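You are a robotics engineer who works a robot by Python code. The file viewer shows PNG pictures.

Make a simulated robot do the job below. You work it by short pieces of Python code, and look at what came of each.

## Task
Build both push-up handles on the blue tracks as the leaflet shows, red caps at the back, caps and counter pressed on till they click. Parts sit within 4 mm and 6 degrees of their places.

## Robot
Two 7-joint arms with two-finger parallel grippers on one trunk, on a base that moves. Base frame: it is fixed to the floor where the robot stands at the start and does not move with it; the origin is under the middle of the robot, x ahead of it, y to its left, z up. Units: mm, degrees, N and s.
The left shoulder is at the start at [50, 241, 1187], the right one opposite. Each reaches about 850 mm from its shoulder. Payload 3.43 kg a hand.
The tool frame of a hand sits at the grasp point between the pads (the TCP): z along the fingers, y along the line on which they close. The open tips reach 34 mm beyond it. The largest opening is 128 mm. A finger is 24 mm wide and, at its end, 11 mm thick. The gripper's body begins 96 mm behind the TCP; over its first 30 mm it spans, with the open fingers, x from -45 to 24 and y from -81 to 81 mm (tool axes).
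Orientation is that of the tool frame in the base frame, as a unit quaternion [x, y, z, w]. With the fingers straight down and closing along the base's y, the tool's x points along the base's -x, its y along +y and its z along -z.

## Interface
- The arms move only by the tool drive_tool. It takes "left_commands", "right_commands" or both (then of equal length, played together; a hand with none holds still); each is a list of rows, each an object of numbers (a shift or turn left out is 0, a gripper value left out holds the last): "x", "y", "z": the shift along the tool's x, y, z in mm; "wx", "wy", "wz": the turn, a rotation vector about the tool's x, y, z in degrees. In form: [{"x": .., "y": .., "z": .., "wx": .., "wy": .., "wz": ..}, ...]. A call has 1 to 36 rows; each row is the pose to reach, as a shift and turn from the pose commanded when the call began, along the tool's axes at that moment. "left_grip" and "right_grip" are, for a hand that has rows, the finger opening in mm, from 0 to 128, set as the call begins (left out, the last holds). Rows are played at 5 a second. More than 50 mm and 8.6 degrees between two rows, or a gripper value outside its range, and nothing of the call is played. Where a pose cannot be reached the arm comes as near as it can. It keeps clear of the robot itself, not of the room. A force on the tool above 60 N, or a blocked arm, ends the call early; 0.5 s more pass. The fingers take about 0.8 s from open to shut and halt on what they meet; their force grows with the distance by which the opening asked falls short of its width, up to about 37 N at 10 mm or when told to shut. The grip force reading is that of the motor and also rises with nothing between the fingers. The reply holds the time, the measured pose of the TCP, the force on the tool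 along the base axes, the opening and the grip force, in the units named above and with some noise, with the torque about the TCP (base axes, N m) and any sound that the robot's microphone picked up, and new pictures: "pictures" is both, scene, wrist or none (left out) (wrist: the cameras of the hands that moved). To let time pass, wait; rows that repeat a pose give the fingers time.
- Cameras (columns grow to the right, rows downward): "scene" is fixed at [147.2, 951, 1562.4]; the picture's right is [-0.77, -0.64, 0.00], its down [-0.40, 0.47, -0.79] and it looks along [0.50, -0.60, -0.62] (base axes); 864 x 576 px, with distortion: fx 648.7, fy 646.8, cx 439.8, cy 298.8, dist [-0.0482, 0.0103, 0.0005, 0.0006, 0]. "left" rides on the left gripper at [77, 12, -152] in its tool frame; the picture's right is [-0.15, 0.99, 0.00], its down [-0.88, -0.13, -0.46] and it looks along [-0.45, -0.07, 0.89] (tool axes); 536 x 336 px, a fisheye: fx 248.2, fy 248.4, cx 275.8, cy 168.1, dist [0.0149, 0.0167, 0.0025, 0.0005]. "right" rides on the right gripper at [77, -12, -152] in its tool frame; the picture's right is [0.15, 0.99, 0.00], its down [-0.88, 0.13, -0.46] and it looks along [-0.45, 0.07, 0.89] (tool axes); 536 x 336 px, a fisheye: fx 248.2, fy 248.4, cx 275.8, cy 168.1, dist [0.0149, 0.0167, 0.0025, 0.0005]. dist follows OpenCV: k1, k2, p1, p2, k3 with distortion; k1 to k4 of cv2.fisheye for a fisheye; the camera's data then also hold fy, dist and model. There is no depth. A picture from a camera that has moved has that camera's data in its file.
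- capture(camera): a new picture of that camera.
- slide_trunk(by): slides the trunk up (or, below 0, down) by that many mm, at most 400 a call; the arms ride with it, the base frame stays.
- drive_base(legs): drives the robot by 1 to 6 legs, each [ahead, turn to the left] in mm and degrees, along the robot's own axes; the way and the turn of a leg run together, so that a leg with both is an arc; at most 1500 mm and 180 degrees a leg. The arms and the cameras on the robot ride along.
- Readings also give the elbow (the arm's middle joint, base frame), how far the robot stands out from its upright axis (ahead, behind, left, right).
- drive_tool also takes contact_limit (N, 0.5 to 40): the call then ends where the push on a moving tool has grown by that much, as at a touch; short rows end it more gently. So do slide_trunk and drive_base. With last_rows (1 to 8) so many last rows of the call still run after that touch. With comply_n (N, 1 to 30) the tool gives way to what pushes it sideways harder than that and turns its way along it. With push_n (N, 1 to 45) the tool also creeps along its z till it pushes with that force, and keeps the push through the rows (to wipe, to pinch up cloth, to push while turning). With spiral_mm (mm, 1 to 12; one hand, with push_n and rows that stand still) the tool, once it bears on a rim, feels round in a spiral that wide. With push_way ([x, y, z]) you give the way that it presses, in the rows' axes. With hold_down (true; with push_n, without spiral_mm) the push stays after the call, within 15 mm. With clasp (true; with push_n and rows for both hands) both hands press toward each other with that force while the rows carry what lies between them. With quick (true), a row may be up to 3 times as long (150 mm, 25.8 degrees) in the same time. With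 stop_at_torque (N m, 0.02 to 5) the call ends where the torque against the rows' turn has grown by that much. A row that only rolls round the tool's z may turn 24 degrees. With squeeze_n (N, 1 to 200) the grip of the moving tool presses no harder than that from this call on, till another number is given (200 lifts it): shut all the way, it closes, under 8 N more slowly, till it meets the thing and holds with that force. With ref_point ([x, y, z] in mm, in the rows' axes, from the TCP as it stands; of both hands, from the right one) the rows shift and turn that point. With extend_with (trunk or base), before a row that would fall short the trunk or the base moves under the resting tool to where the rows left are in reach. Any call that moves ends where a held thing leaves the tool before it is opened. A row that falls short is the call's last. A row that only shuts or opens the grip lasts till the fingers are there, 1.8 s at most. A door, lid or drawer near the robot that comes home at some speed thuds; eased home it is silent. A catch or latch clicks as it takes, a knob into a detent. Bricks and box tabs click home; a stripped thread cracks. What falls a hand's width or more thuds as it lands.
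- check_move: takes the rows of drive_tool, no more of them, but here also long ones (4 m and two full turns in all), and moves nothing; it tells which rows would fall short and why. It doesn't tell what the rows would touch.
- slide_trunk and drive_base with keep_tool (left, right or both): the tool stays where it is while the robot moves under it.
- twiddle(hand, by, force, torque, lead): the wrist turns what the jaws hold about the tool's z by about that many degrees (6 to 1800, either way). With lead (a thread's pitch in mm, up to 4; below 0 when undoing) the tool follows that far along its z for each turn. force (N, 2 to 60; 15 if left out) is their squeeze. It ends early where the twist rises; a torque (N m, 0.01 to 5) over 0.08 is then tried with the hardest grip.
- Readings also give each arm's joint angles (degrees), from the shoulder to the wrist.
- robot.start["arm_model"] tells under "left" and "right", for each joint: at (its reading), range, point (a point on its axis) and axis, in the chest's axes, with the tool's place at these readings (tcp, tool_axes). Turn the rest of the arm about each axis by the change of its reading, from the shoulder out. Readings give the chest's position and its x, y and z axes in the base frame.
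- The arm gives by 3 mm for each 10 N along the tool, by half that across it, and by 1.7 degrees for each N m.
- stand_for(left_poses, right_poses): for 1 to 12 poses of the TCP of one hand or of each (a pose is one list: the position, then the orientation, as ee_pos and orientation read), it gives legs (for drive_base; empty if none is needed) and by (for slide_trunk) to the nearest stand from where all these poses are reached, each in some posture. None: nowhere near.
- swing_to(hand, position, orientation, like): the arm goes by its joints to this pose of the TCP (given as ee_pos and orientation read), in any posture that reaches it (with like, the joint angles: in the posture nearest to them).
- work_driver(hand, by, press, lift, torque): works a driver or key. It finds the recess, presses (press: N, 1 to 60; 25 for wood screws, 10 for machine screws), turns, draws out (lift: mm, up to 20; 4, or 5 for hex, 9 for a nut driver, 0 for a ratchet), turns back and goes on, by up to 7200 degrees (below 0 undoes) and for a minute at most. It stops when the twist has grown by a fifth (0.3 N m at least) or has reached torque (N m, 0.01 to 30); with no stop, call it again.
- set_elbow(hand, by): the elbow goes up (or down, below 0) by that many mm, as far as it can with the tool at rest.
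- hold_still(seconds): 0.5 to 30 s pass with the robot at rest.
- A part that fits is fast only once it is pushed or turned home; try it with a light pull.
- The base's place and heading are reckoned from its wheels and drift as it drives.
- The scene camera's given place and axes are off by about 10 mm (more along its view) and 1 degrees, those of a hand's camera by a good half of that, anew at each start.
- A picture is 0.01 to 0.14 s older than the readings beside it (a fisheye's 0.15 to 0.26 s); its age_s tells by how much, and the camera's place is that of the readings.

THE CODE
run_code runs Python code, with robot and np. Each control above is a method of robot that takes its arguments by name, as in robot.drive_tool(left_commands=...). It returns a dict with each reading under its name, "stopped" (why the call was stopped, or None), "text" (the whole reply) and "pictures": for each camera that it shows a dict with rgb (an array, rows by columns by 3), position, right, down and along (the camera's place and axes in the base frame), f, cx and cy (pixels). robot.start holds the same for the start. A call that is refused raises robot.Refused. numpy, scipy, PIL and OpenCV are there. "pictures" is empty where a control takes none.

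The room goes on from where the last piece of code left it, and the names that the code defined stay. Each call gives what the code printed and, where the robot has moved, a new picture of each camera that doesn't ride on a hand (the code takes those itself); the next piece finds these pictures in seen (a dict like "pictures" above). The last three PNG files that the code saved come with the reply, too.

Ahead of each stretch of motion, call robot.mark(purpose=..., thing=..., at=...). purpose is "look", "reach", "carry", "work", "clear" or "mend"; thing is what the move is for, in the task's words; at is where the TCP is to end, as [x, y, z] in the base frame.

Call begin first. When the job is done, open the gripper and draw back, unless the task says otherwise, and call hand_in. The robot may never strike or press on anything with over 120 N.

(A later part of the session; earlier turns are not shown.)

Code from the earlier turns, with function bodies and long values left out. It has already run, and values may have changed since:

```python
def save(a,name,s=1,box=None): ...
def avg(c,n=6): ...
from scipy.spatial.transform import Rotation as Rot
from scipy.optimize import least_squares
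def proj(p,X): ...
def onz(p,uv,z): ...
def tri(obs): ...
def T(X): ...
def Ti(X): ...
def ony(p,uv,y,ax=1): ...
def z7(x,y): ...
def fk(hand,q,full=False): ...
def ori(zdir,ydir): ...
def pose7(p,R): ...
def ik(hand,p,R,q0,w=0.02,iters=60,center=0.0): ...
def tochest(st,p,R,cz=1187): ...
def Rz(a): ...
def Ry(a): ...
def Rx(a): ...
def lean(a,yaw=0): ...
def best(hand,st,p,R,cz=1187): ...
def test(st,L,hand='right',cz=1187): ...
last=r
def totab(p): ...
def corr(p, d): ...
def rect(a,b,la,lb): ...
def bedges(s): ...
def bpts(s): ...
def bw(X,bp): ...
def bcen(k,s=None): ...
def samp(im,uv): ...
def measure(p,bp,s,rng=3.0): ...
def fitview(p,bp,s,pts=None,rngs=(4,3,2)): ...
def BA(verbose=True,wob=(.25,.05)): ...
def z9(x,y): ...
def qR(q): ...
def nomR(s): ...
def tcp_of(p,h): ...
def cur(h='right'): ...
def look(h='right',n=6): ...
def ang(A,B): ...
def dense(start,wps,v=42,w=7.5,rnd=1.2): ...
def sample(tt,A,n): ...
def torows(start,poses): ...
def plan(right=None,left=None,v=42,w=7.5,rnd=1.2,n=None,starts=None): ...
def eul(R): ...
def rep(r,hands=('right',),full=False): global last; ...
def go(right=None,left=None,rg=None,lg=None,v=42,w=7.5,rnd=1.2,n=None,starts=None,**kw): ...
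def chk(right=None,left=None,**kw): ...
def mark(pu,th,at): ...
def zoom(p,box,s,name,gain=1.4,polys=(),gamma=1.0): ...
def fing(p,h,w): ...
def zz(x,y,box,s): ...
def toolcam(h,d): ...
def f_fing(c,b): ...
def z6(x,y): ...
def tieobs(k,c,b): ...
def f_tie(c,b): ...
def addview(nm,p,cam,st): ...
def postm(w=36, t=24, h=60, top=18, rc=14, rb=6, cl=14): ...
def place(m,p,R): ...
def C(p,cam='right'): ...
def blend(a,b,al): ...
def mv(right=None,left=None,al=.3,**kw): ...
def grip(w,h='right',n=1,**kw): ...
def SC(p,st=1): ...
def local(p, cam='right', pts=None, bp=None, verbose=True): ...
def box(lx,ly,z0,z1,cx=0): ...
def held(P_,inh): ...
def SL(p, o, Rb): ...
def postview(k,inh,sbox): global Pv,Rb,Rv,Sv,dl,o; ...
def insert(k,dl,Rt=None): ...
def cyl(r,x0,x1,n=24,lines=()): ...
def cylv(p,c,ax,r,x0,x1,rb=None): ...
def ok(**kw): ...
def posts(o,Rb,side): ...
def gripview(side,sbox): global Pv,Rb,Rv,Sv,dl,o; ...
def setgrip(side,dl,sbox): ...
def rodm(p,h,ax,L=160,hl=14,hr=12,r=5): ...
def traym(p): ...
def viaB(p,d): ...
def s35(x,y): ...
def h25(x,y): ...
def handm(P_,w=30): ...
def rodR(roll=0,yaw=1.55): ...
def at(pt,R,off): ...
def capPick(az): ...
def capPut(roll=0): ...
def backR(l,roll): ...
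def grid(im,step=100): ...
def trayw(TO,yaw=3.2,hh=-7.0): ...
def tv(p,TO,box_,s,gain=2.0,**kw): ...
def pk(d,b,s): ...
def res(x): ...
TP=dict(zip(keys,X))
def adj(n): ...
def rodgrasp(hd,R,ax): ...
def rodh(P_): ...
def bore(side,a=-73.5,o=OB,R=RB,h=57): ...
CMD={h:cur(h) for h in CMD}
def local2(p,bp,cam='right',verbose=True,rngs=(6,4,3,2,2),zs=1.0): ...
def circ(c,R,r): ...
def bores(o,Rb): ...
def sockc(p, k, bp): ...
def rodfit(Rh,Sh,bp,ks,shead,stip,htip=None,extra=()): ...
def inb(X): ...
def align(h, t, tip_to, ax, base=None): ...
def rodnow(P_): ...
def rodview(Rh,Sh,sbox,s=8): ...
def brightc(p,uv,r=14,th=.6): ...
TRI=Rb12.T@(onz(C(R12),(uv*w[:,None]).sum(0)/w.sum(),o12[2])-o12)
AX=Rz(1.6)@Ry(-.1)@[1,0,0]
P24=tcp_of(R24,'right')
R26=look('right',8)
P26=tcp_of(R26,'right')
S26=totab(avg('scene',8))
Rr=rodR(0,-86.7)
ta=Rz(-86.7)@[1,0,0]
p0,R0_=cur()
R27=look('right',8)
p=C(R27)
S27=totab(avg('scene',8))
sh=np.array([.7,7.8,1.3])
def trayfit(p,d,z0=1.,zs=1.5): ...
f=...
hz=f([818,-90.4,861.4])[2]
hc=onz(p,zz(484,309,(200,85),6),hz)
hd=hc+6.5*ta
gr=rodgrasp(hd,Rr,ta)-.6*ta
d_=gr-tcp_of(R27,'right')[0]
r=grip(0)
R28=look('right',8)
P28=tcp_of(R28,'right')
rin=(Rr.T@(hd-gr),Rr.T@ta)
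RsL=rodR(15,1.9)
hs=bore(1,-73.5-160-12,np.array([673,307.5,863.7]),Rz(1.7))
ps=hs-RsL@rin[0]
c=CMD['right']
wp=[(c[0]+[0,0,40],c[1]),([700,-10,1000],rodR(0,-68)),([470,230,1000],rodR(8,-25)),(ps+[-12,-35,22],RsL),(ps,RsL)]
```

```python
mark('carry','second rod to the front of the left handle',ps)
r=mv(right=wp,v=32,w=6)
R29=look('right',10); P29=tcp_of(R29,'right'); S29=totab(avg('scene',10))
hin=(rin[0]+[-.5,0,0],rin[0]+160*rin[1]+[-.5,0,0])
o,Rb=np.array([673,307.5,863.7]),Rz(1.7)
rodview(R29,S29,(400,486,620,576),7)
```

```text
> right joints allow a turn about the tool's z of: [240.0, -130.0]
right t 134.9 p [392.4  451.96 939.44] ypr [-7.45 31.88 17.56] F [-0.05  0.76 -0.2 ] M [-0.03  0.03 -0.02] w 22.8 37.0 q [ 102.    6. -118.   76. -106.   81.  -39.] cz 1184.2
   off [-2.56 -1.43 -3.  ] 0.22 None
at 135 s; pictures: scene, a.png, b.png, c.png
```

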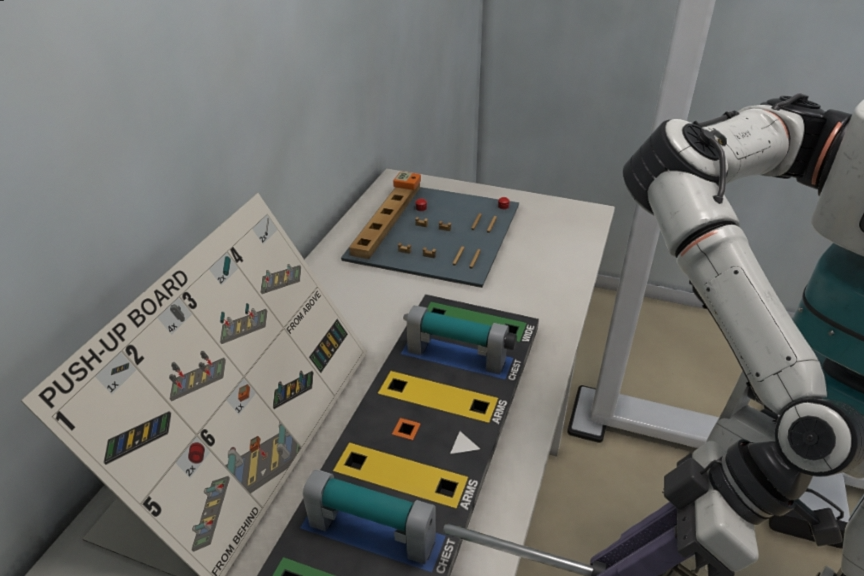

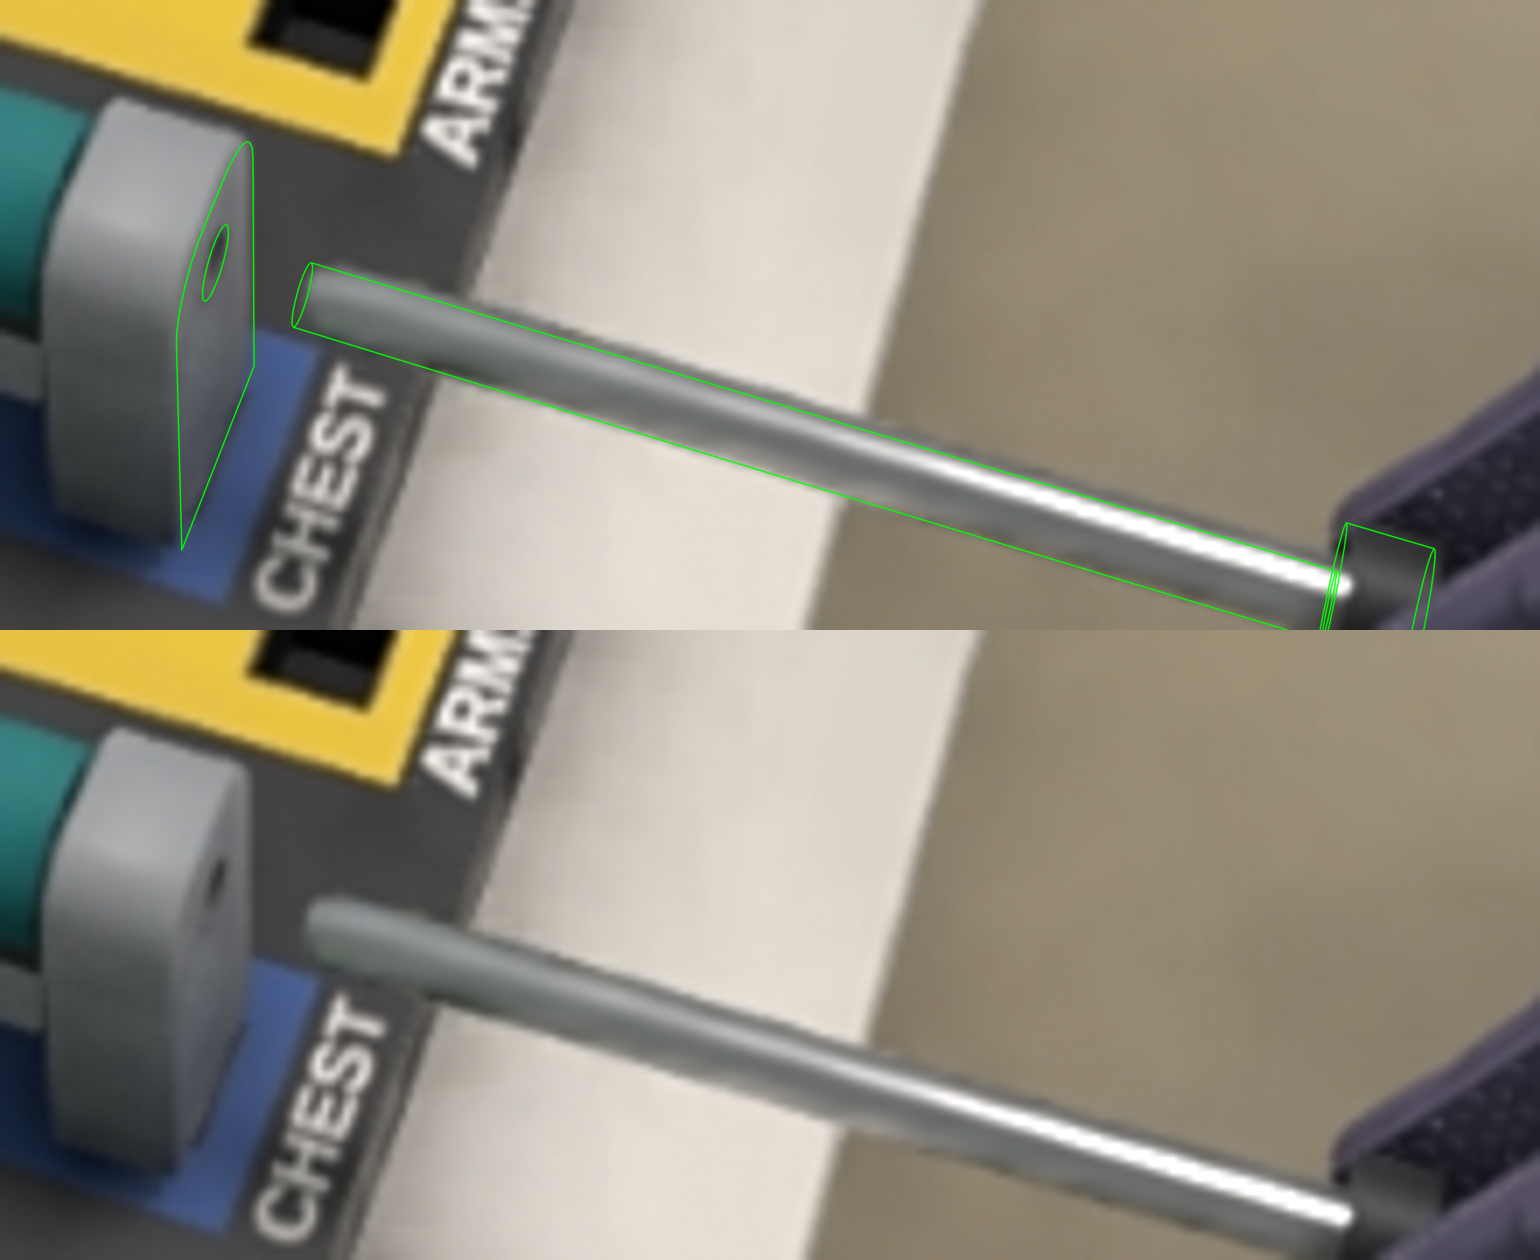

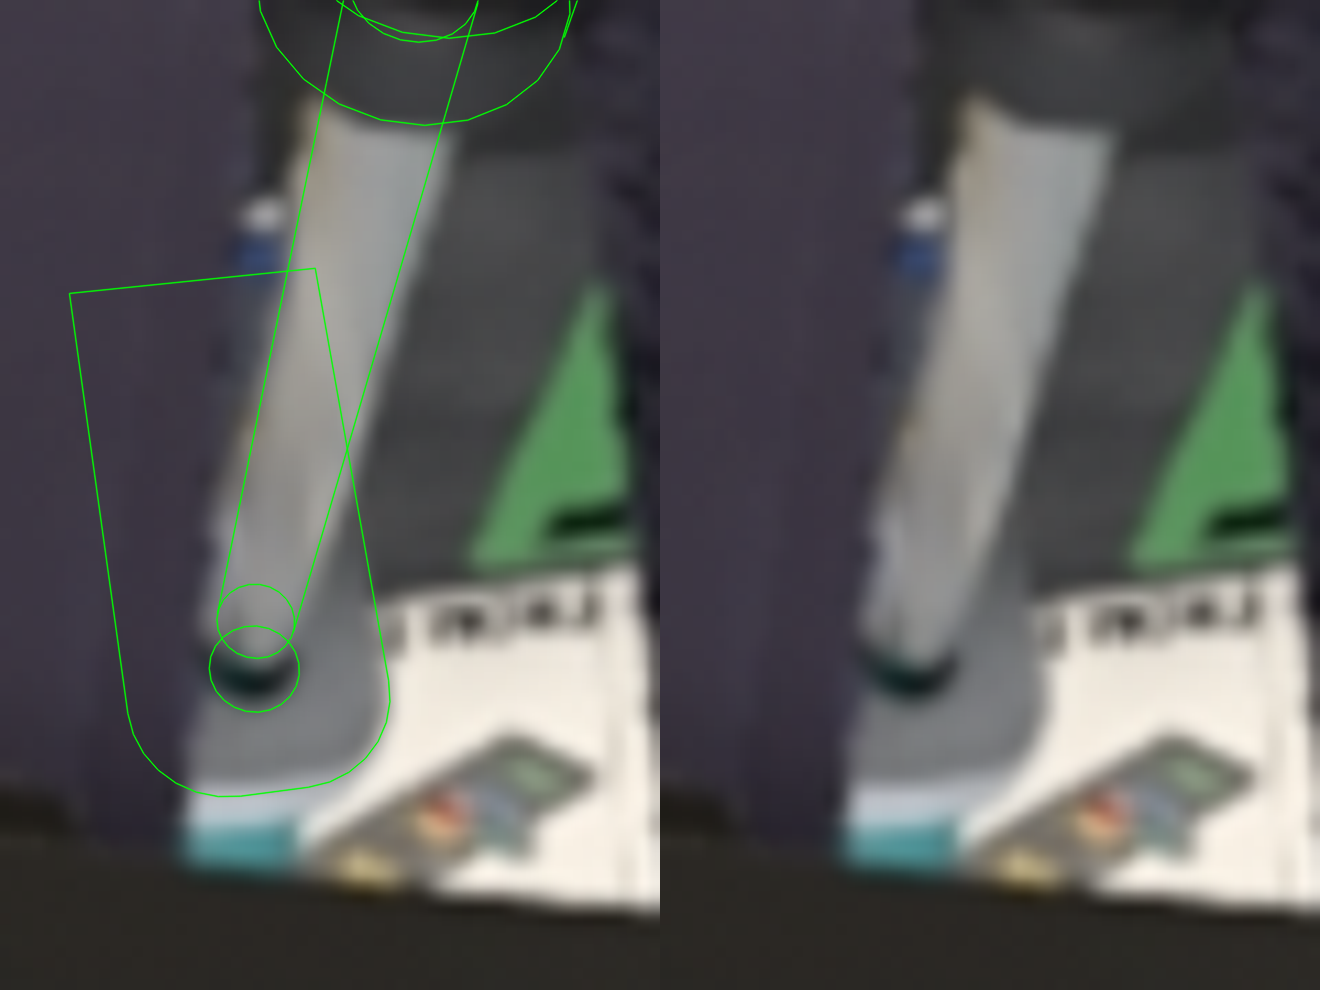

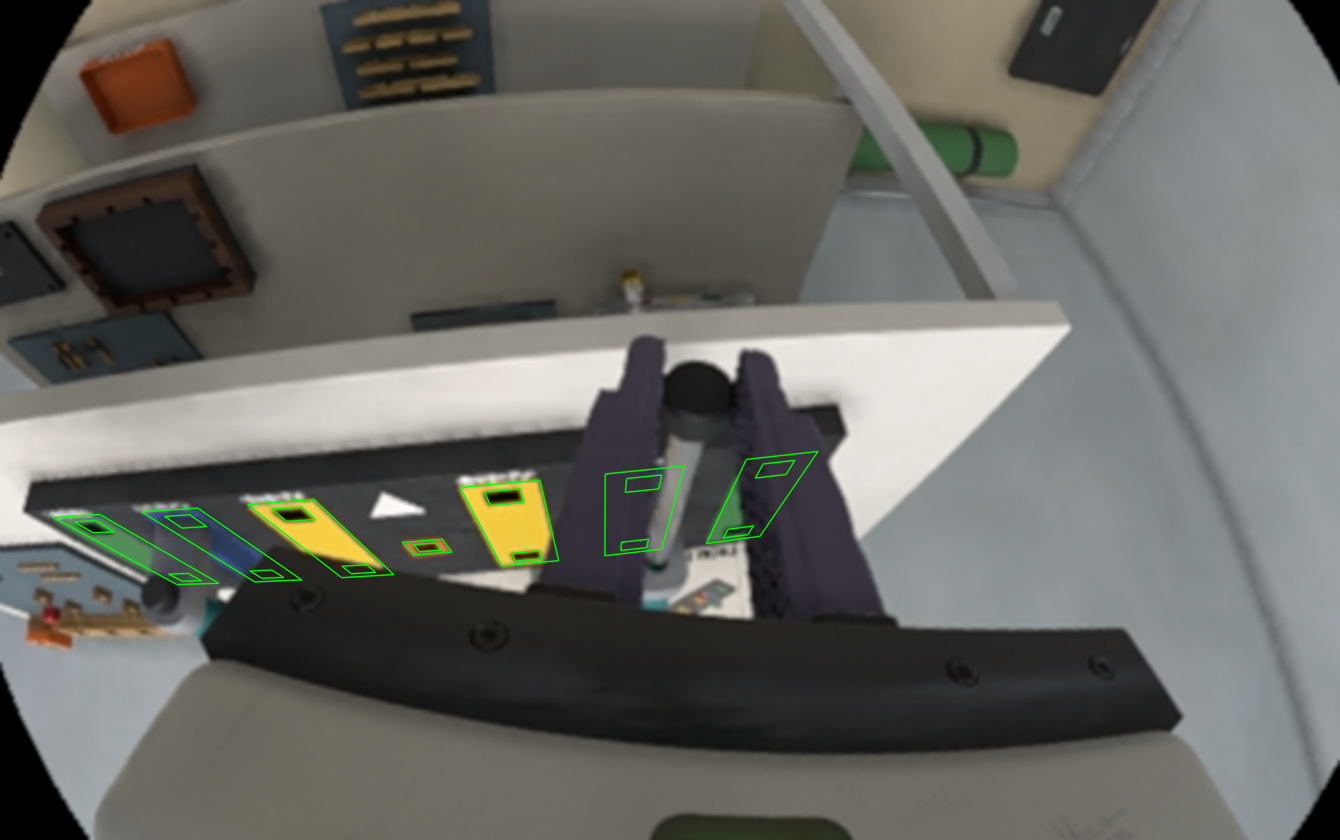

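```python
uv,w=brightc(C(R29),h25(393,507),16); tuv=(uv*w[:,None]).sum(0)/w.sum()
o,Rb,h,t,bp3=rodfit(R29,S29,np.array([673,307.5,863.7,1.7]),['yLf','yRf','gRf','o'],zz(1347,604,(400,486),7),zz(308,294,(400,486),7),zz(253,625,(240,165),11),[(TRI*[1,0,0],tuv)])
print('head',inb(h),'tip',inb(t))
Bx,e=tri([(C(R29),zz(252,656,(240,165),11)),(SL(S29,o,Rb),zz(215,260,(400,486),7))]); print('bore',inb(Bx),e)
hin=(P29[1].T@(h-P29[0]),P29[1].T@(t-P29[0]))
AX=Rz((1.7+bp3[3])/2)@[1,0,0]
pn,Rn=align(h,t,Bx-2.5*AX,AX); print(pn-CMD['right'][0],eul(Rn))
assert np.linalg.norm(pn-CMD['right'][0])<15 and np.abs(inb(Bx)-[-73.5,160,57]).max()<2.5
r=mv(right=[(pn,Rn)],v=5,al=0)
R30=look('right',10); P30=tcp_of(R30,'right'); S30=totab(avg('scene',10))
rodview(R30,S30,(400,486,620,576),7)
```

```text
fit [674.13 307.36 862.78   1.63  -0.24  -0.11   0.05  -0.26   0.71   0.02   1.07] 
 +- [0.6  0.26 0.89 0.11 0.07 0.12 0.64 0.46 0.57 0.46 0.48] 53 
 [ 0.4  0.5  0.4 -0.   0.1 -0.5 -1.2 -1.2 -1.2 -0.5 -0.1  0.1 -0.5  1.   0.   0.4 -1.8  0.2  1.9  0.4  0.5  0.2  0.3  0.4]
head [-249.51  158.49   55.45] tip [-89.51 159.72  55.92]
bore [-73.43 159.95  55.87] [array([-0.5,  0.4]), array([-0. ,  0.9])]
[13.59  1.95  0.86] [-7.96 31.52 17.62]
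  > right joints allow a turn about the tool's z of: [240.0, -130.0]
right t 136.3 p [407.35 455.15 941.6 ] ypr [-7.82 31.73 17.36] F [ 0.23  0.66 -0.3 ] M [-0.04  0.08  0.02] w 22.8 36.8 q [ 102.    8. -118.   76. -106.   81.  -40.] cz 1184.2
   off [-0.42  0.24 -0.8 ] 0.30 None
at 136 s; pictures: scene, a.png, b.png, c.png
```

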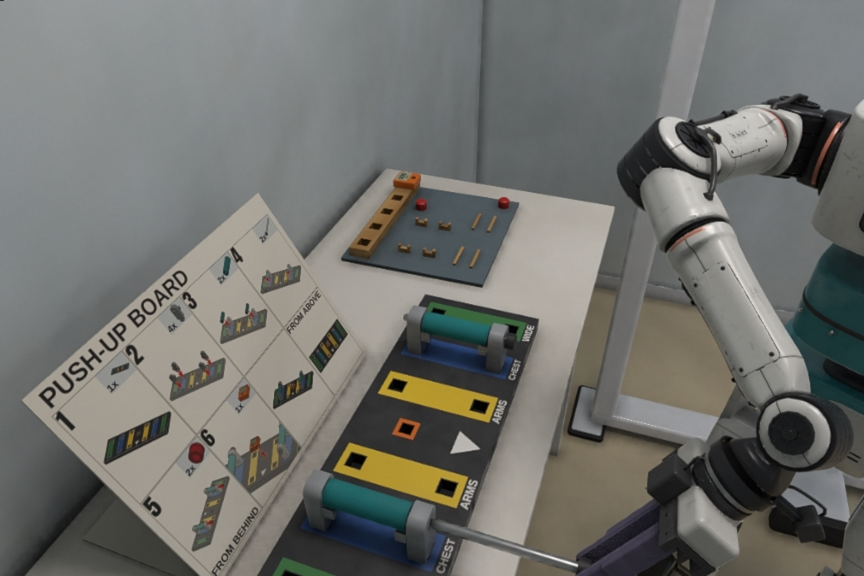

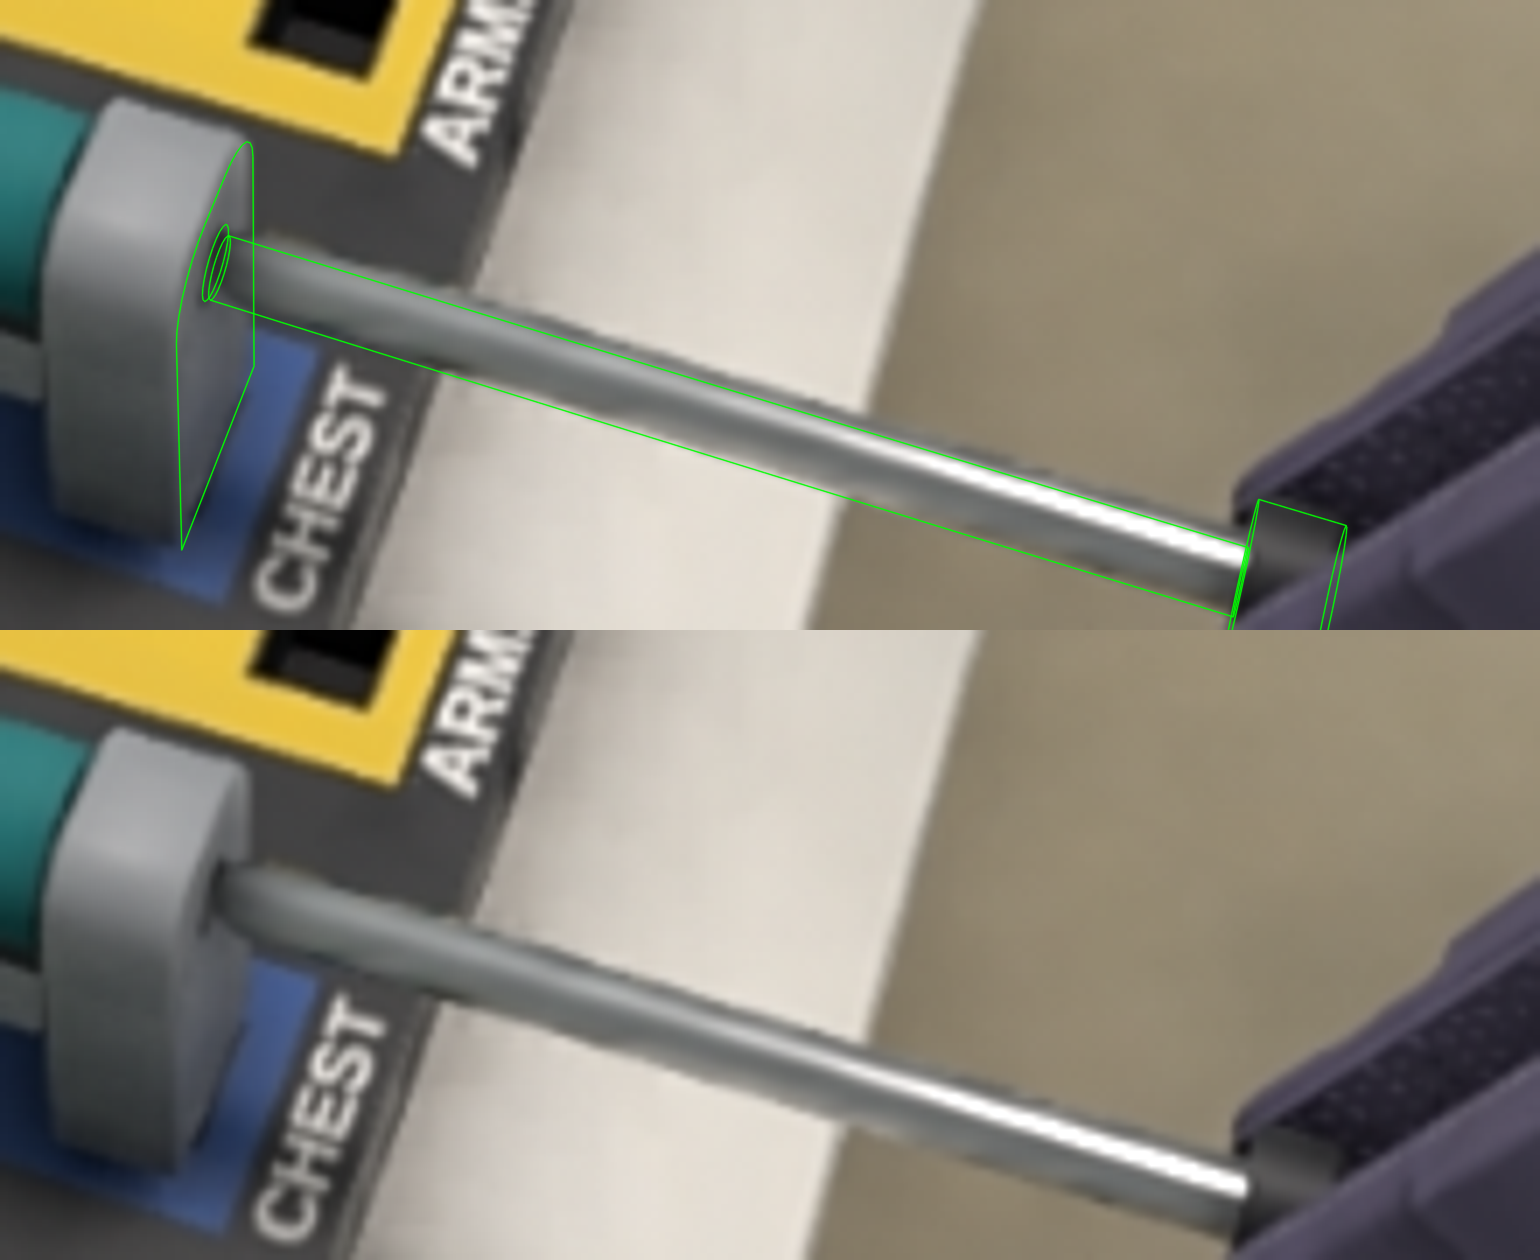

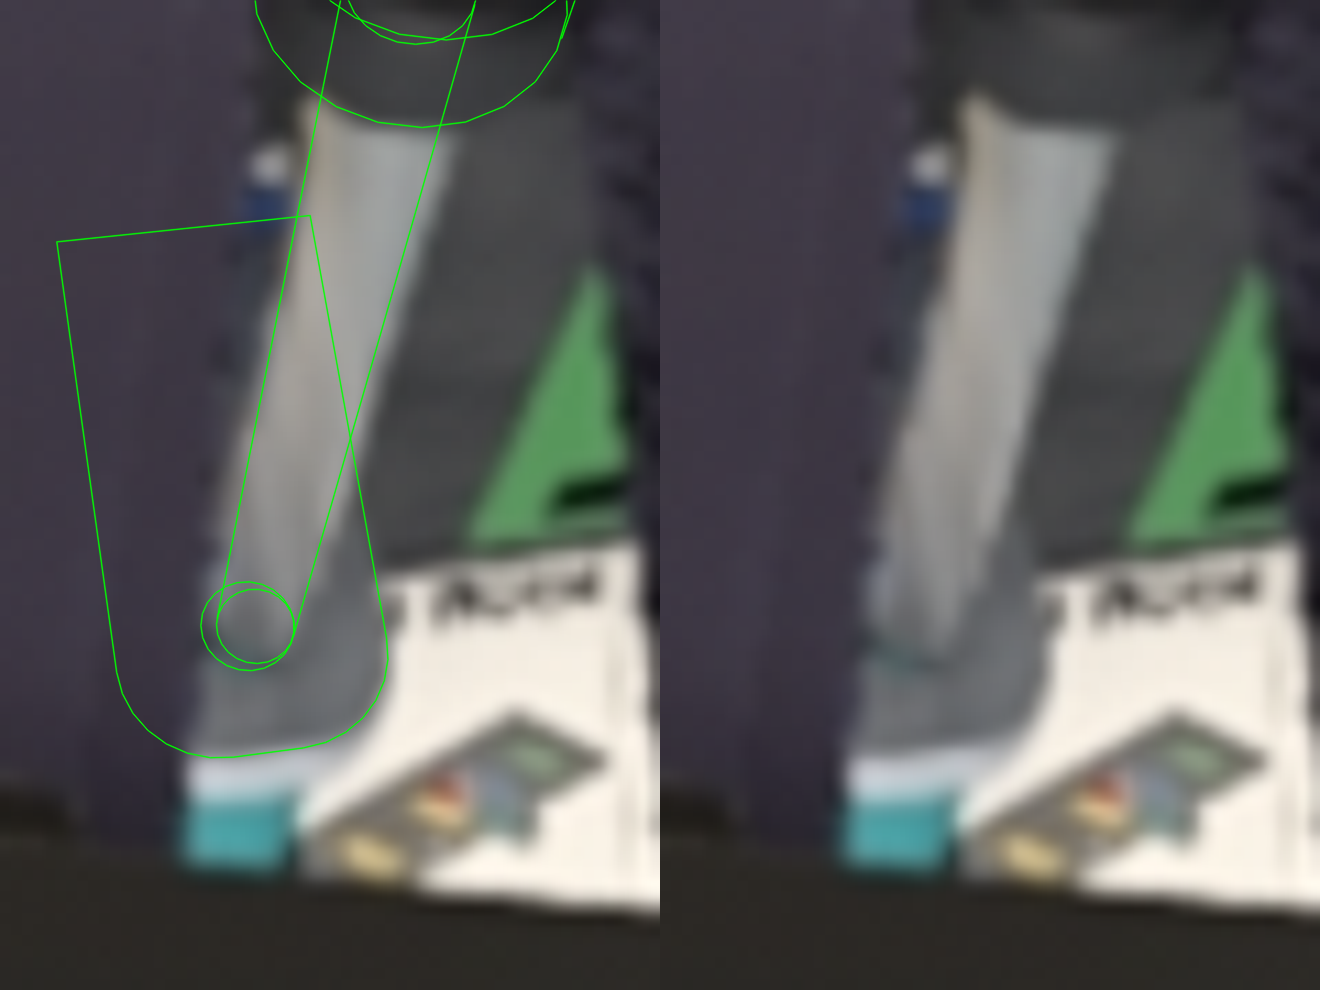

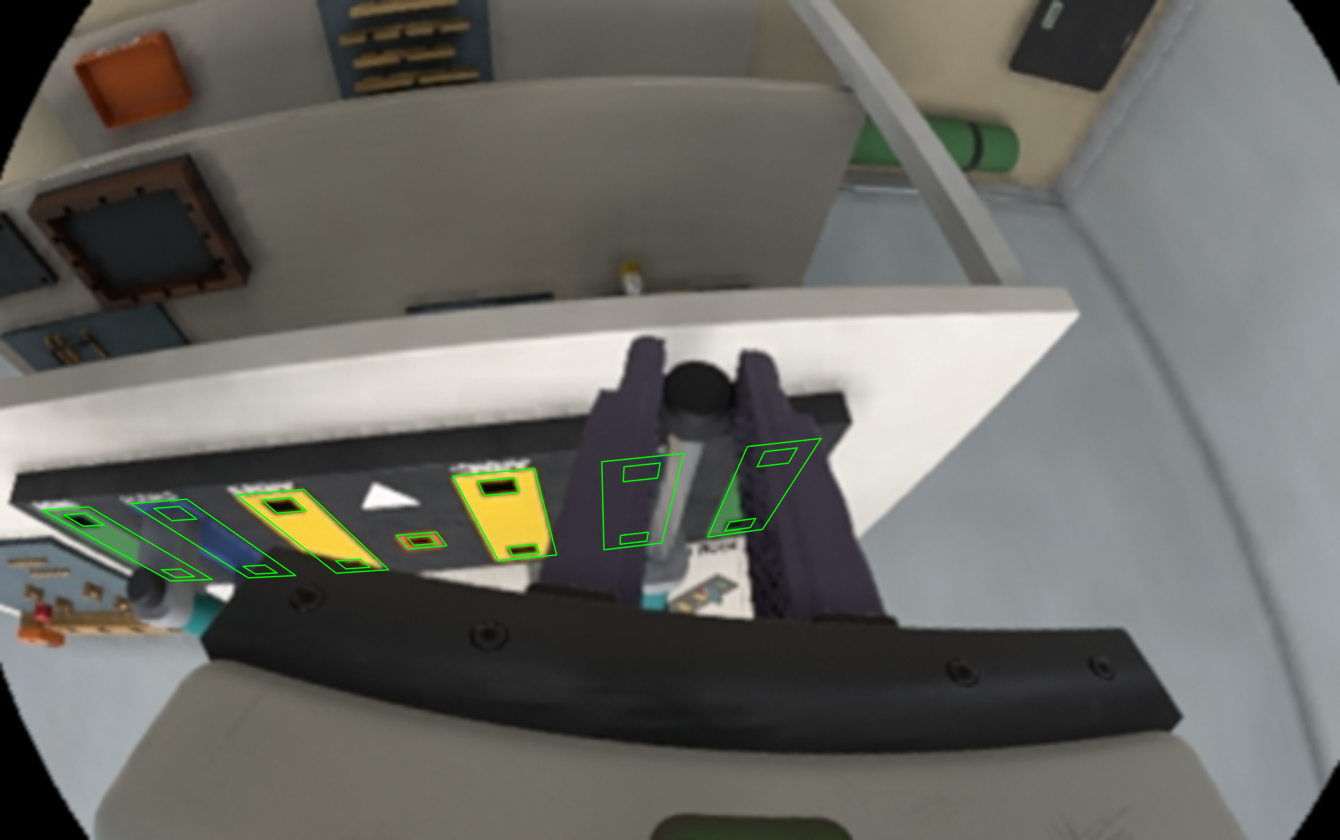

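```python
c=CMD['right']; pend=c[0]+164*AX+[0,-.5,0]
ok(right=[(pend,c[1])])
mark('work','second rod, pushed through posts and grip',pend)
r=mv(right=[(pend,c[1])],n=36,contact_limit=4,al=0)
R31=look('right',8); P31=tcp_of(R31,'right'); S31=totab(avg('scene',8))
print('went',(P31[0]-P30[0])@AX)
o,Rb,bp2=local2(R31,np.array([674,307.5,863,1.6]))
print(inb(rodnow(P31)[0]))
rodview(R31,S31,(280,455,480,565),6)
```

```text
every row is in reach
  > right joints allow a turn about the tool's z of: [240.0, -110.0]
right t 143.8 p [568.67 460.56 941.26] ypr [-7.83 31.38 17.35] F [-3.52 -0.66 -1.5 ] M [-0.05  0.16 -0.03] w 22.8 37.3 q [ 100.   21. -120.   66. -107.   70.  -59.] cz 1184.2
   off [-3.03  1.39 -1.14] 0.26 None
went 161.40892837884587
board [674.95 308.66 863.52   1.88  -0.41  -0.12] +- [0.22 0.12 0.28 0.05 0.03 0.07] 131 0.10
[-73.37 161.15  56.35]
at 144 s; pictures: scene, a.png, b.png, c.png
```

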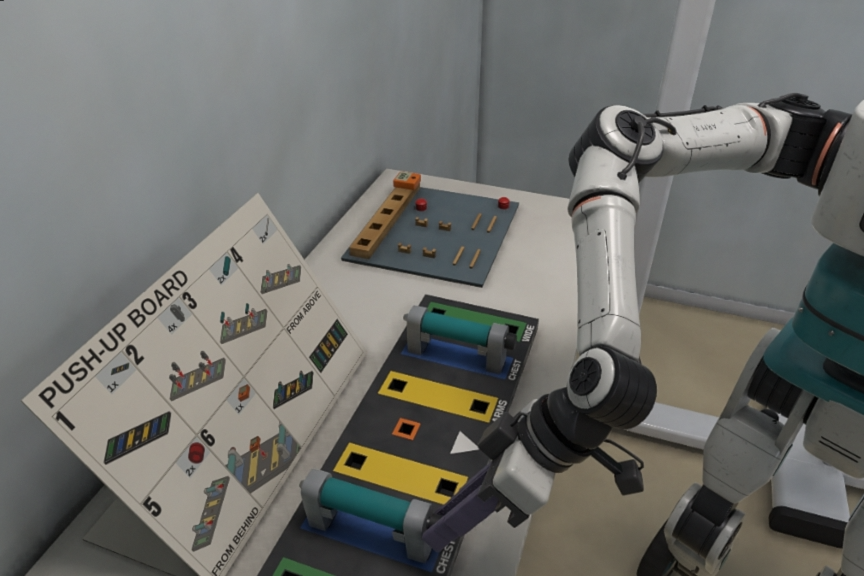

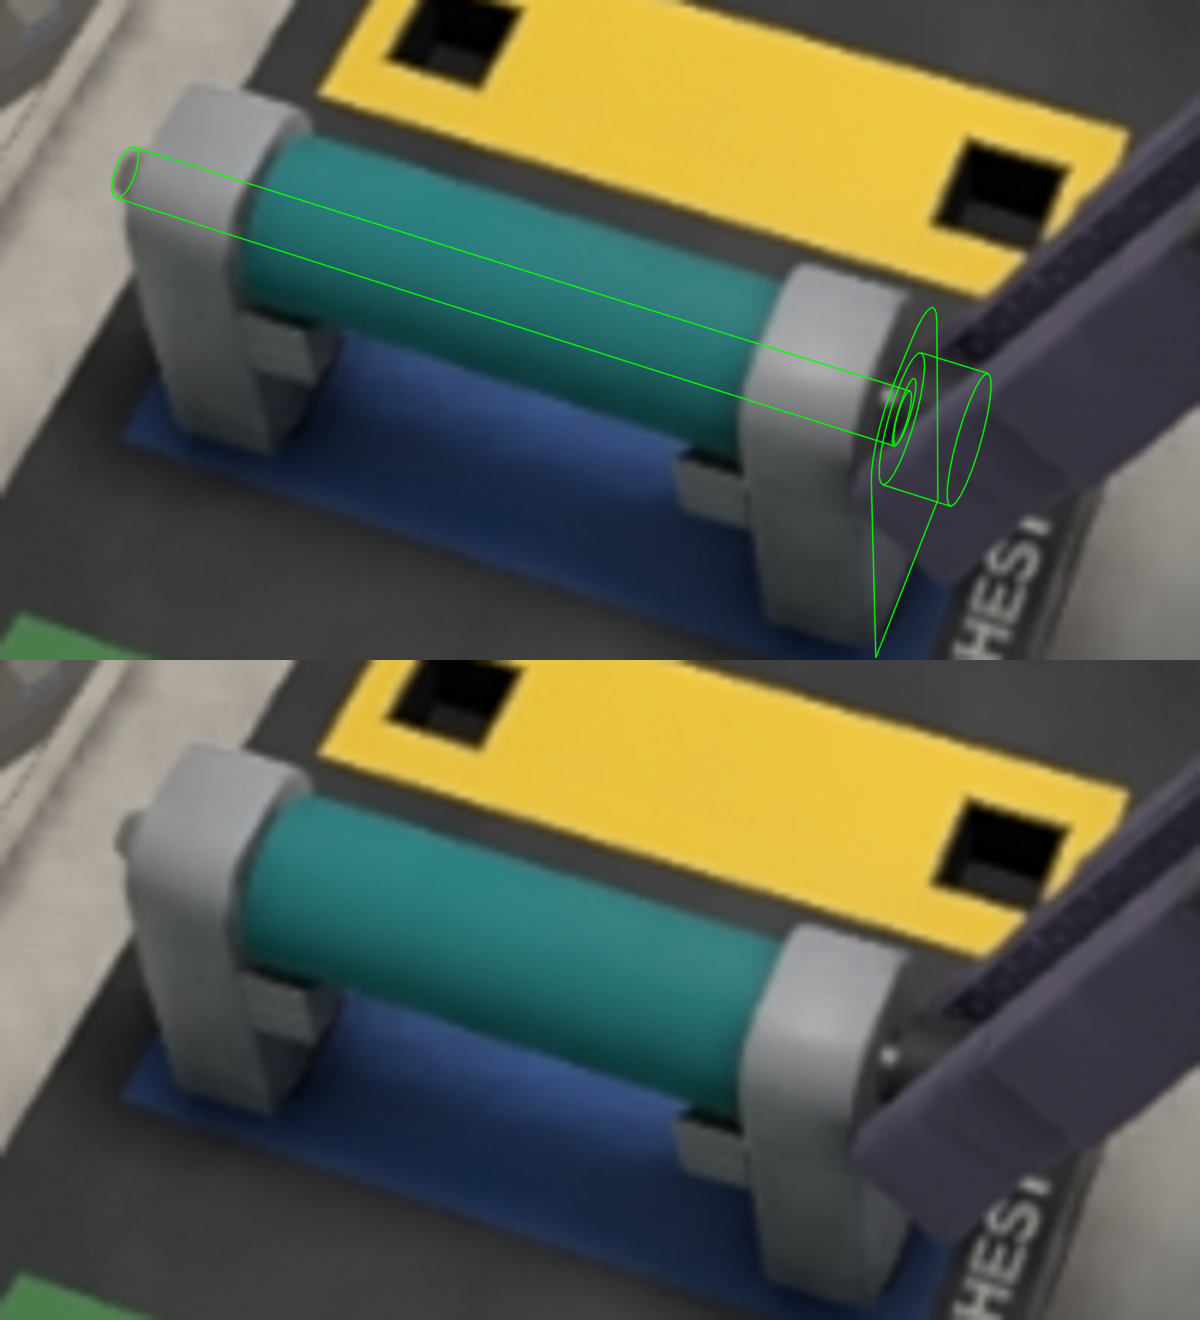

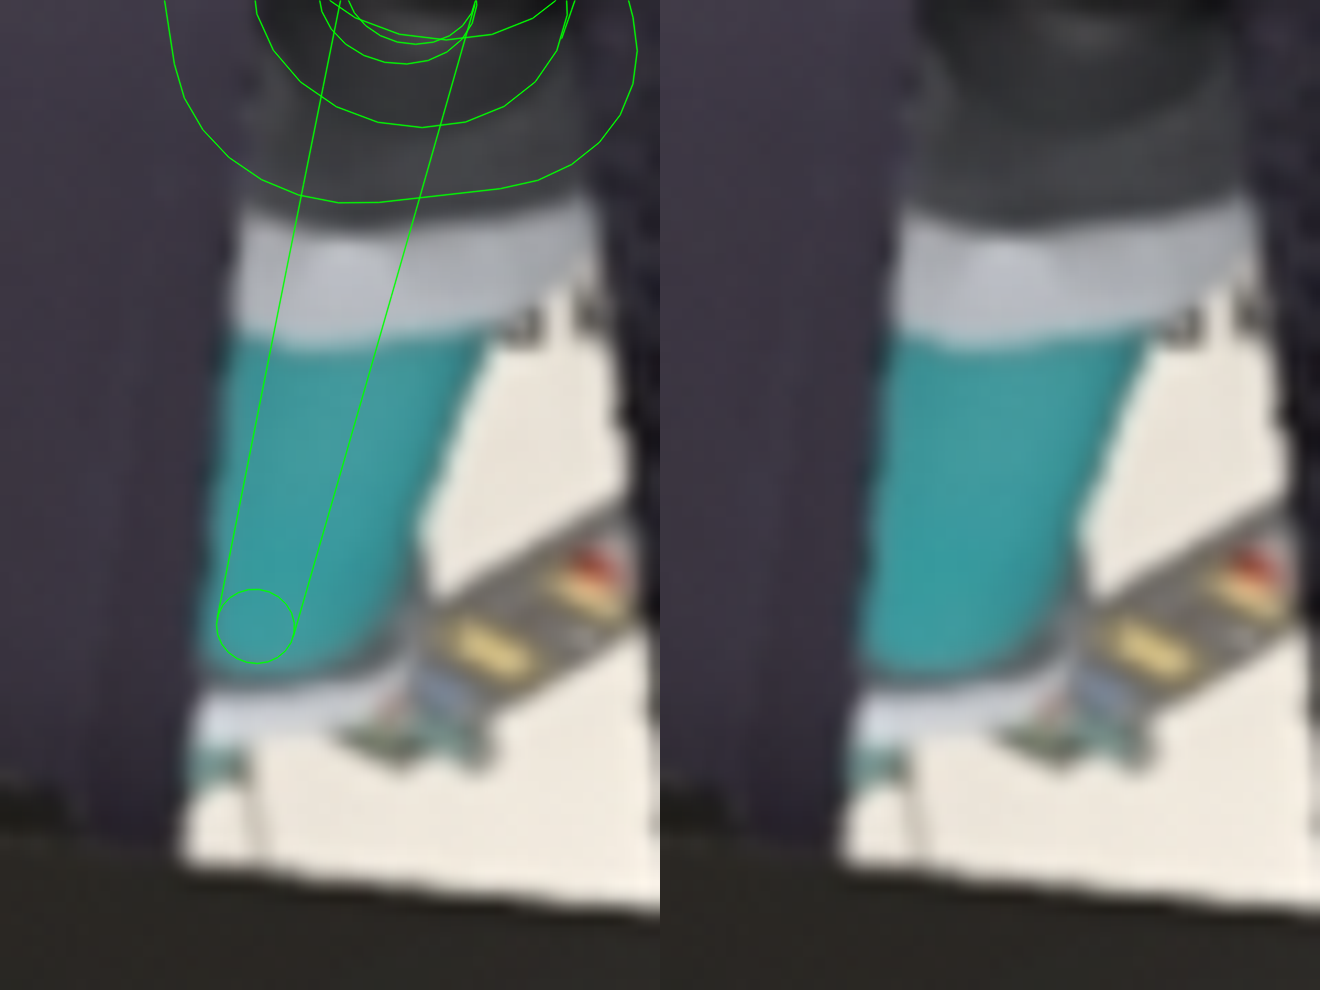

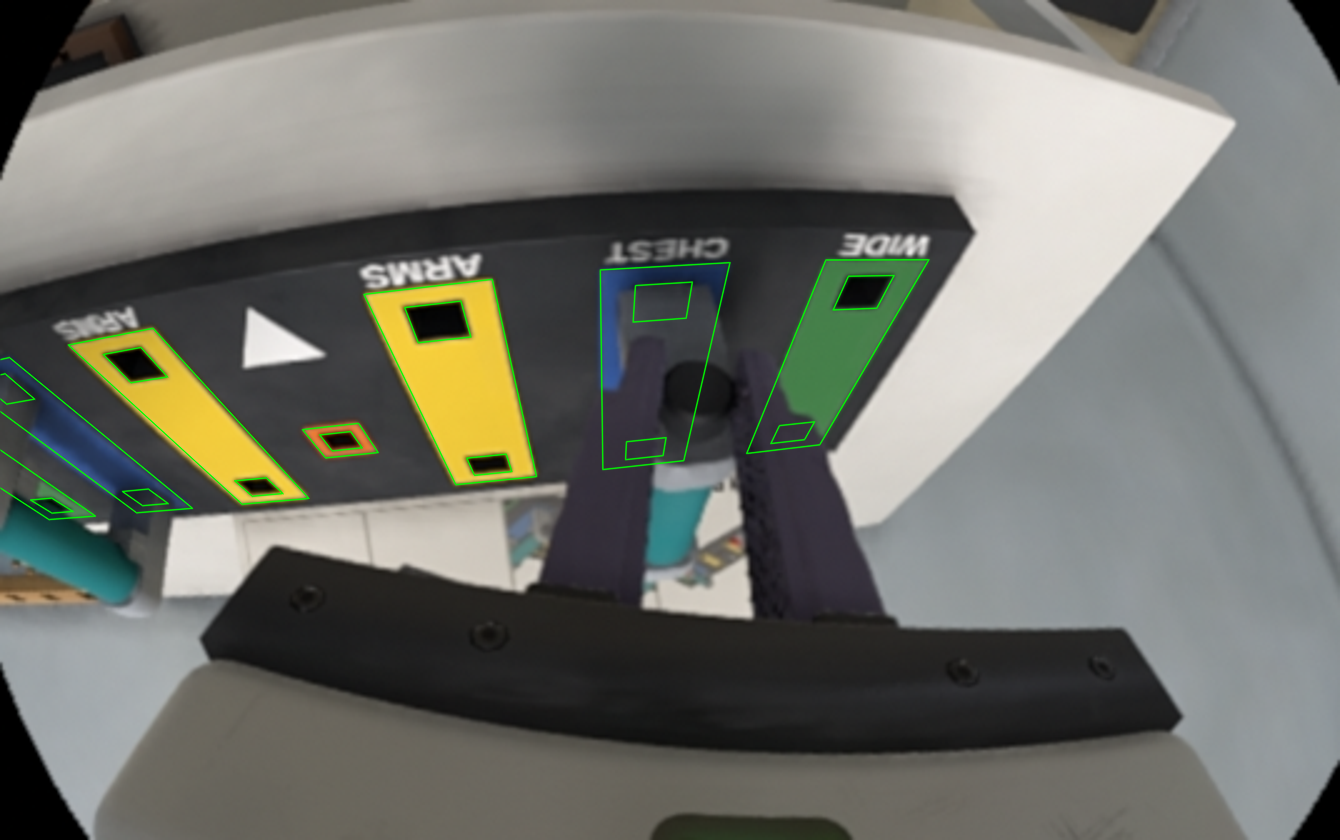

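```python
def stand():
    c=T(last['chest position']); a=T(last['chest axes'][0]); return (c[0],c[1],np.degrees(np.arctan2(a[1],a[0])))
def sim(hand,st,q,start,wps,every=4,**kw):
    tt,A=dense(start,wps,**kw); n=int(np.ceil(tt[-1]+1.6)); q=np.array(q,float)
    for i,(p_,R_) in enumerate(sample(tt,A,n)):
        q,e,m,el=ik(hand,*tochest(st,p_,R_),q,center=.02,iters=16)
        if i%every==0 or i==n-1 or e>1: print(i,np.round(q),'err %.0f marg %.0f'%(e,m),np.round(Rz(st[2])@el+[st[0],st[1],1187]))
    return q
Rc=capPick(0); cin=np.array([-12,0,34.])+Rc.T@[-5,0,-2.2]; cax=Rc.T@[0,0,1]; print(cin,cax)
CP2b=np.array([738.5,-351,845.3])+[4.5,6,0]
p0,R0_=cur()
for az in (-35,-50):
    Rc=capPick(az); gc=CP2b-Rc@cin
    wp=[(p0+[-25,-8,40],R0_),([590,260,1030],lean(10,-75)),([650,-20,1030],lean(-25,-160)),(gc+[-10,15,85],lean(-62,-180+az+6)),(gc+[0,0,22]-12*Rc[:,2],Rc)]
    chk(right=wp,w=8.2); sim('right',stand(),last['right_joint angles'],(p0,R0_),wp,w=8.2)
```

```text
[-15.57   0.    29.86] [ 0.96  0.   -0.29]
rows [33] right hand would fall short: row 29, 30, 31, 32, 33 (row 29: joint 2, 5 at its end (1 is at the shoulder); short by 40.0 mm and 331.0 degrees; another posture of the arm reaches the last pose; with extend_with the robot looks for a place from which the rows are in reach)
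0 [ 101.   21. -119.   68. -108.   72.  -58.] err 0 marg 28 [ 498.  123. 1234.]
4 [ 106.   28. -113.   74.  -99.   86.  -43.] err 0 marg 29 [ 521.   94. 1255.]
8 [ 108.   39. -109.   76.  -87.   96.  -25.] err 0 marg 19 [ 555.   44. 1258.]
12 [ 112.   57. -108.   88.  -81.   98.   -0.] err 0 marg 17 [ 590.  -48. 1251.]
16 [ 118.   83. -106.  112.  -91.   98.   29.] err 0 marg 17 [ 591. -179. 1209.]
20 [ 117.  107.  -98.  129. -103.  100.   49.] err 0 marg 15 [ 540. -285. 1151.]
24 [ 110.  134.  -94.  141. -123.   93.   59.] err 0 marg 3 [ 429. -373. 1117.]
26 [ 105.  147. -101.  142. -142.   83.   65.] err 4 marg 0 [ 362. -398. 1119.]
27 [  96.  147. -105.  141. -151.   75.   76.] err 43 marg 0 [ 359. -405. 1154.]
28 [  86.  147. -109.  138. -161.   69.   92.] err 39 marg 0 [ 357. -407. 1196.]
29 [  81.  147. -114.  134. -164.   69.  107.] err 60 marg 0 [ 357. -405. 1218.]
30 [  69.  137. -121.  130. -164.   75.  132.] err 139 marg 0 [ 411. -381. 1256.]
31 [  41.  116. -116.  125. -164.   84.  162.] err 114 marg 0 [ 516. -299. 1273.]
32 [  25.  108. -106.  121. -164.   88.  172.] err 74 marg 0 [ 549. -262. 1256.]
rows [34] right hand would fall short: row 28, 29 (row 28: joint 2, 4, 5 at its end (1 is at the shoulder); short by 28.0 mm and 290.0 degrees; another posture of the arm reaches the last pose; with extend_with the robot looks for a place from which the rows are in reach)
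0 [ 101.   21. -119.   68. -108.   72.  -58.] err 0 marg 28 [ 498.  123. 1234.]
4 [ 106.   28. -113.   74.  -98.   86.  -43.] err 0 marg 29 [ 521.   94. 1256.]
8 [ 108.   39. -109.   76.  -86.   96.  -24.] err 0 marg 19 [ 556.   43. 1258.]
12 [ 113.   58. -108.   89.  -81.   98.    1.] err 0 marg 17 [ 591.  -55. 1250.]
16 [ 118.   84. -105.  114.  -92.   98.   30.] err 0 marg 17 [ 590. -187. 1206.]
20 [ 117.  109.  -97.  130. -104.  100.   50.] err 0 marg 14 [ 535. -292. 1147.]
24 [ 108.  131.  -95.  140. -124.   96.   65.] err 0 marg 4 [ 445. -366. 1127.]
28 [  98.  142. -108.  138. -156.   90.   89.] err 0 marg 5 [ 386. -396. 1147.]
30 [  91.  139. -115.  130. -164.   90.  108.] err 8 marg 0 [ 398. -395. 1173.]
31 [  80.  130. -119.  125. -164.   91.  127.] err 16 marg 0 [ 442. -374. 1209.]
32 [  74.  118. -125.  118. -164.   95.  143.] err 8 marg 0 [ 494. -337. 1211.]
33 [  74.  112. -130.  114. -163.   97.  150.] err 0 marg 1 [ 516. -317. 1203.]
at 144 s; pictures: scene
```

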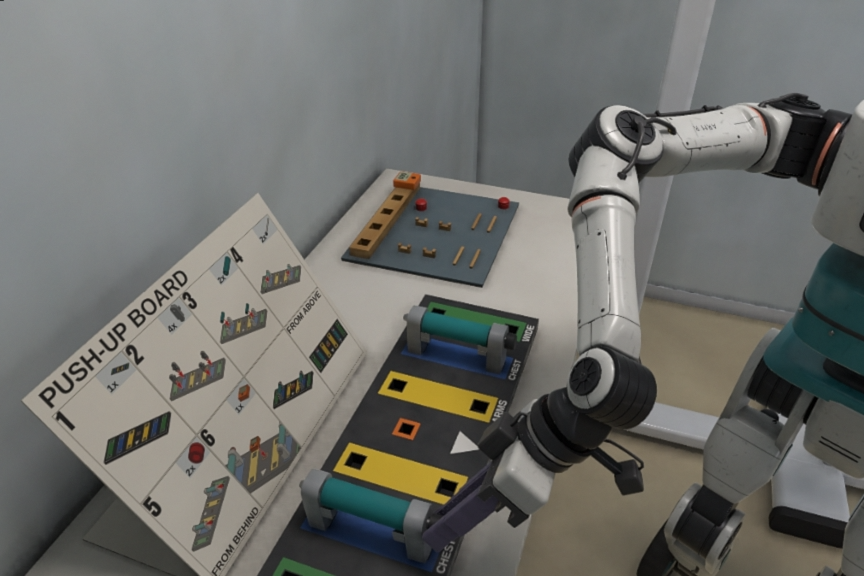

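```python
def bestq(hand,st,p,R,seeds,cz=1184):
    out=[ik(hand,*tochest(st,p,R,cz),q,center=.3,iters=50) for q in seeds]
    out.sort(key=lambda o:(o[1]>1,-o[2] if o[1]<=1 else o[1])); return out[0]
seeds=[[90,100,-115,100,-130,90,130],[50,100,-80,100,-140,90,150]]
CP1b=np.array([902,-282,845.3])+[3,6,0]
for st in (stand(),(246,210,40),(255,235,30)):
    for nm,cp,azs in (('cap2',CP2b,(-55,-70,-85,-100)),('cap1',CP1b,(-25,-40,-55,-70,-85))):
        for az in azs:
            Rc=capPick(az); q,e,m,el=bestq('right',st,cp-Rc@cin,Rc,seeds); print(np.round(st),nm,az,np.round(q),'err %.0f marg %.0f'%(e,m))
```

```text
[ 51. -50.  66.] cap2 -55 [  19.  101.  -89.  107. -146.   89.  166.] err 0 marg 6
[ 51. -50.  66.] cap2 -70 [  19.   96.  -80.   95. -131.   94.  159.] err 0 marg 13
[ 51. -50.  66.] cap2 -85 [  20.   91.  -73.   79. -121.   99.  152.] err 0 marg 16
[ 51. -50.  66.] cap2 -100 [  40.   83.  -90.   58. -112.  104.  145.] err 0 marg 11
[ 51. -50.  66.] cap1 -25 [   2.   99.  -74.   89. -164.   64.  160.] err 60 marg 0
[ 51. -50.  66.] cap1 -40 [  13.   93.  -71.   81. -156.   73.  144.] err 0 marg 8
[ 51. -50.  66.] cap1 -55 [  41.   84.  -88.   66. -146.   82.  135.] err 0 marg 18
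[ 51. -50.  66.] cap1 -70 [  55.   71. -102.   40. -131.   84.  127.] err 0 marg 31
[ 51. -50.  66.] cap1 -85 [  51.   53. -101.    2. -121.   85.  114.] err 38 marg 0
[246 210  40] cap2 -55 [  11.  104.  -99.  118. -164.   87.  172.] err 129 marg 0
[246 210  40] cap2 -70 [  18.  102.  -94.  113. -158.   89.  170.] err 0 marg 2
[246 210  40] cap2 -85 [  19.   99.  -84.  105. -141.   92.  164.] err 0 marg 8
[246 210  40] cap2 -100 [  22.   94.  -79.   92. -128.   97.  157.] err 0 marg 15
[246 210  40] cap1 -25 [ -14.  106.  -72.  112. -164.   77.  172.] err 320 marg 0
[246 210  40] cap1 -40 [ -15.  102.  -59.  106. -164.   76.  165.] err 137 marg 0
[246 210  40] cap1 -55 [   9.   95.  -68.   99. -164.   83.  149.] err 10 marg 0
[246 210  40] cap1 -70 [  37.   87.  -84.   89. -154.   92.  141.] err 0 marg 10
[246 210  40] cap1 -85 [  55.   79.  -97.   73. -143.   98.  138.] err 0 marg 17
[255 235  30] cap2 -55 [ -17.  103.  -64.  116. -164.   87.  172.] err 120 marg 0
[255 235  30] cap2 -70 [   8.   98.  -73.  111. -162.   92.  159.] err 0 marg 2
[255 235  30] cap2 -85 [  18.   92.  -71.  102. -149.   99.  152.] err 0 marg 15
[255 235  30] cap2 -100 [  42.   85.  -87.   88. -139.  105.  148.] err 0 marg 10
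[255 235  30] cap1 -25 [   3.  101.  -71.  111. -164.   71.  156.] err 347 marg 0
[255 235  30] cap1 -40 [   5.   94.  -62.  104. -164.   75.  144.] err 191 marg 0
[255 235  30] cap1 -55 [  45.   86.  -92.   96. -164.   84.  136.] err 72 marg 0
[255 235  30] cap1 -70 [  60.   77. -101.   84. -158.   93.  135.] err 0 marg 6
[255 235  30] cap1 -85 [  68.   66. -109.   67. -143.   97.  135.] err 0 marg 18
at 144 s; pictures: none, as the robot has not moved
```

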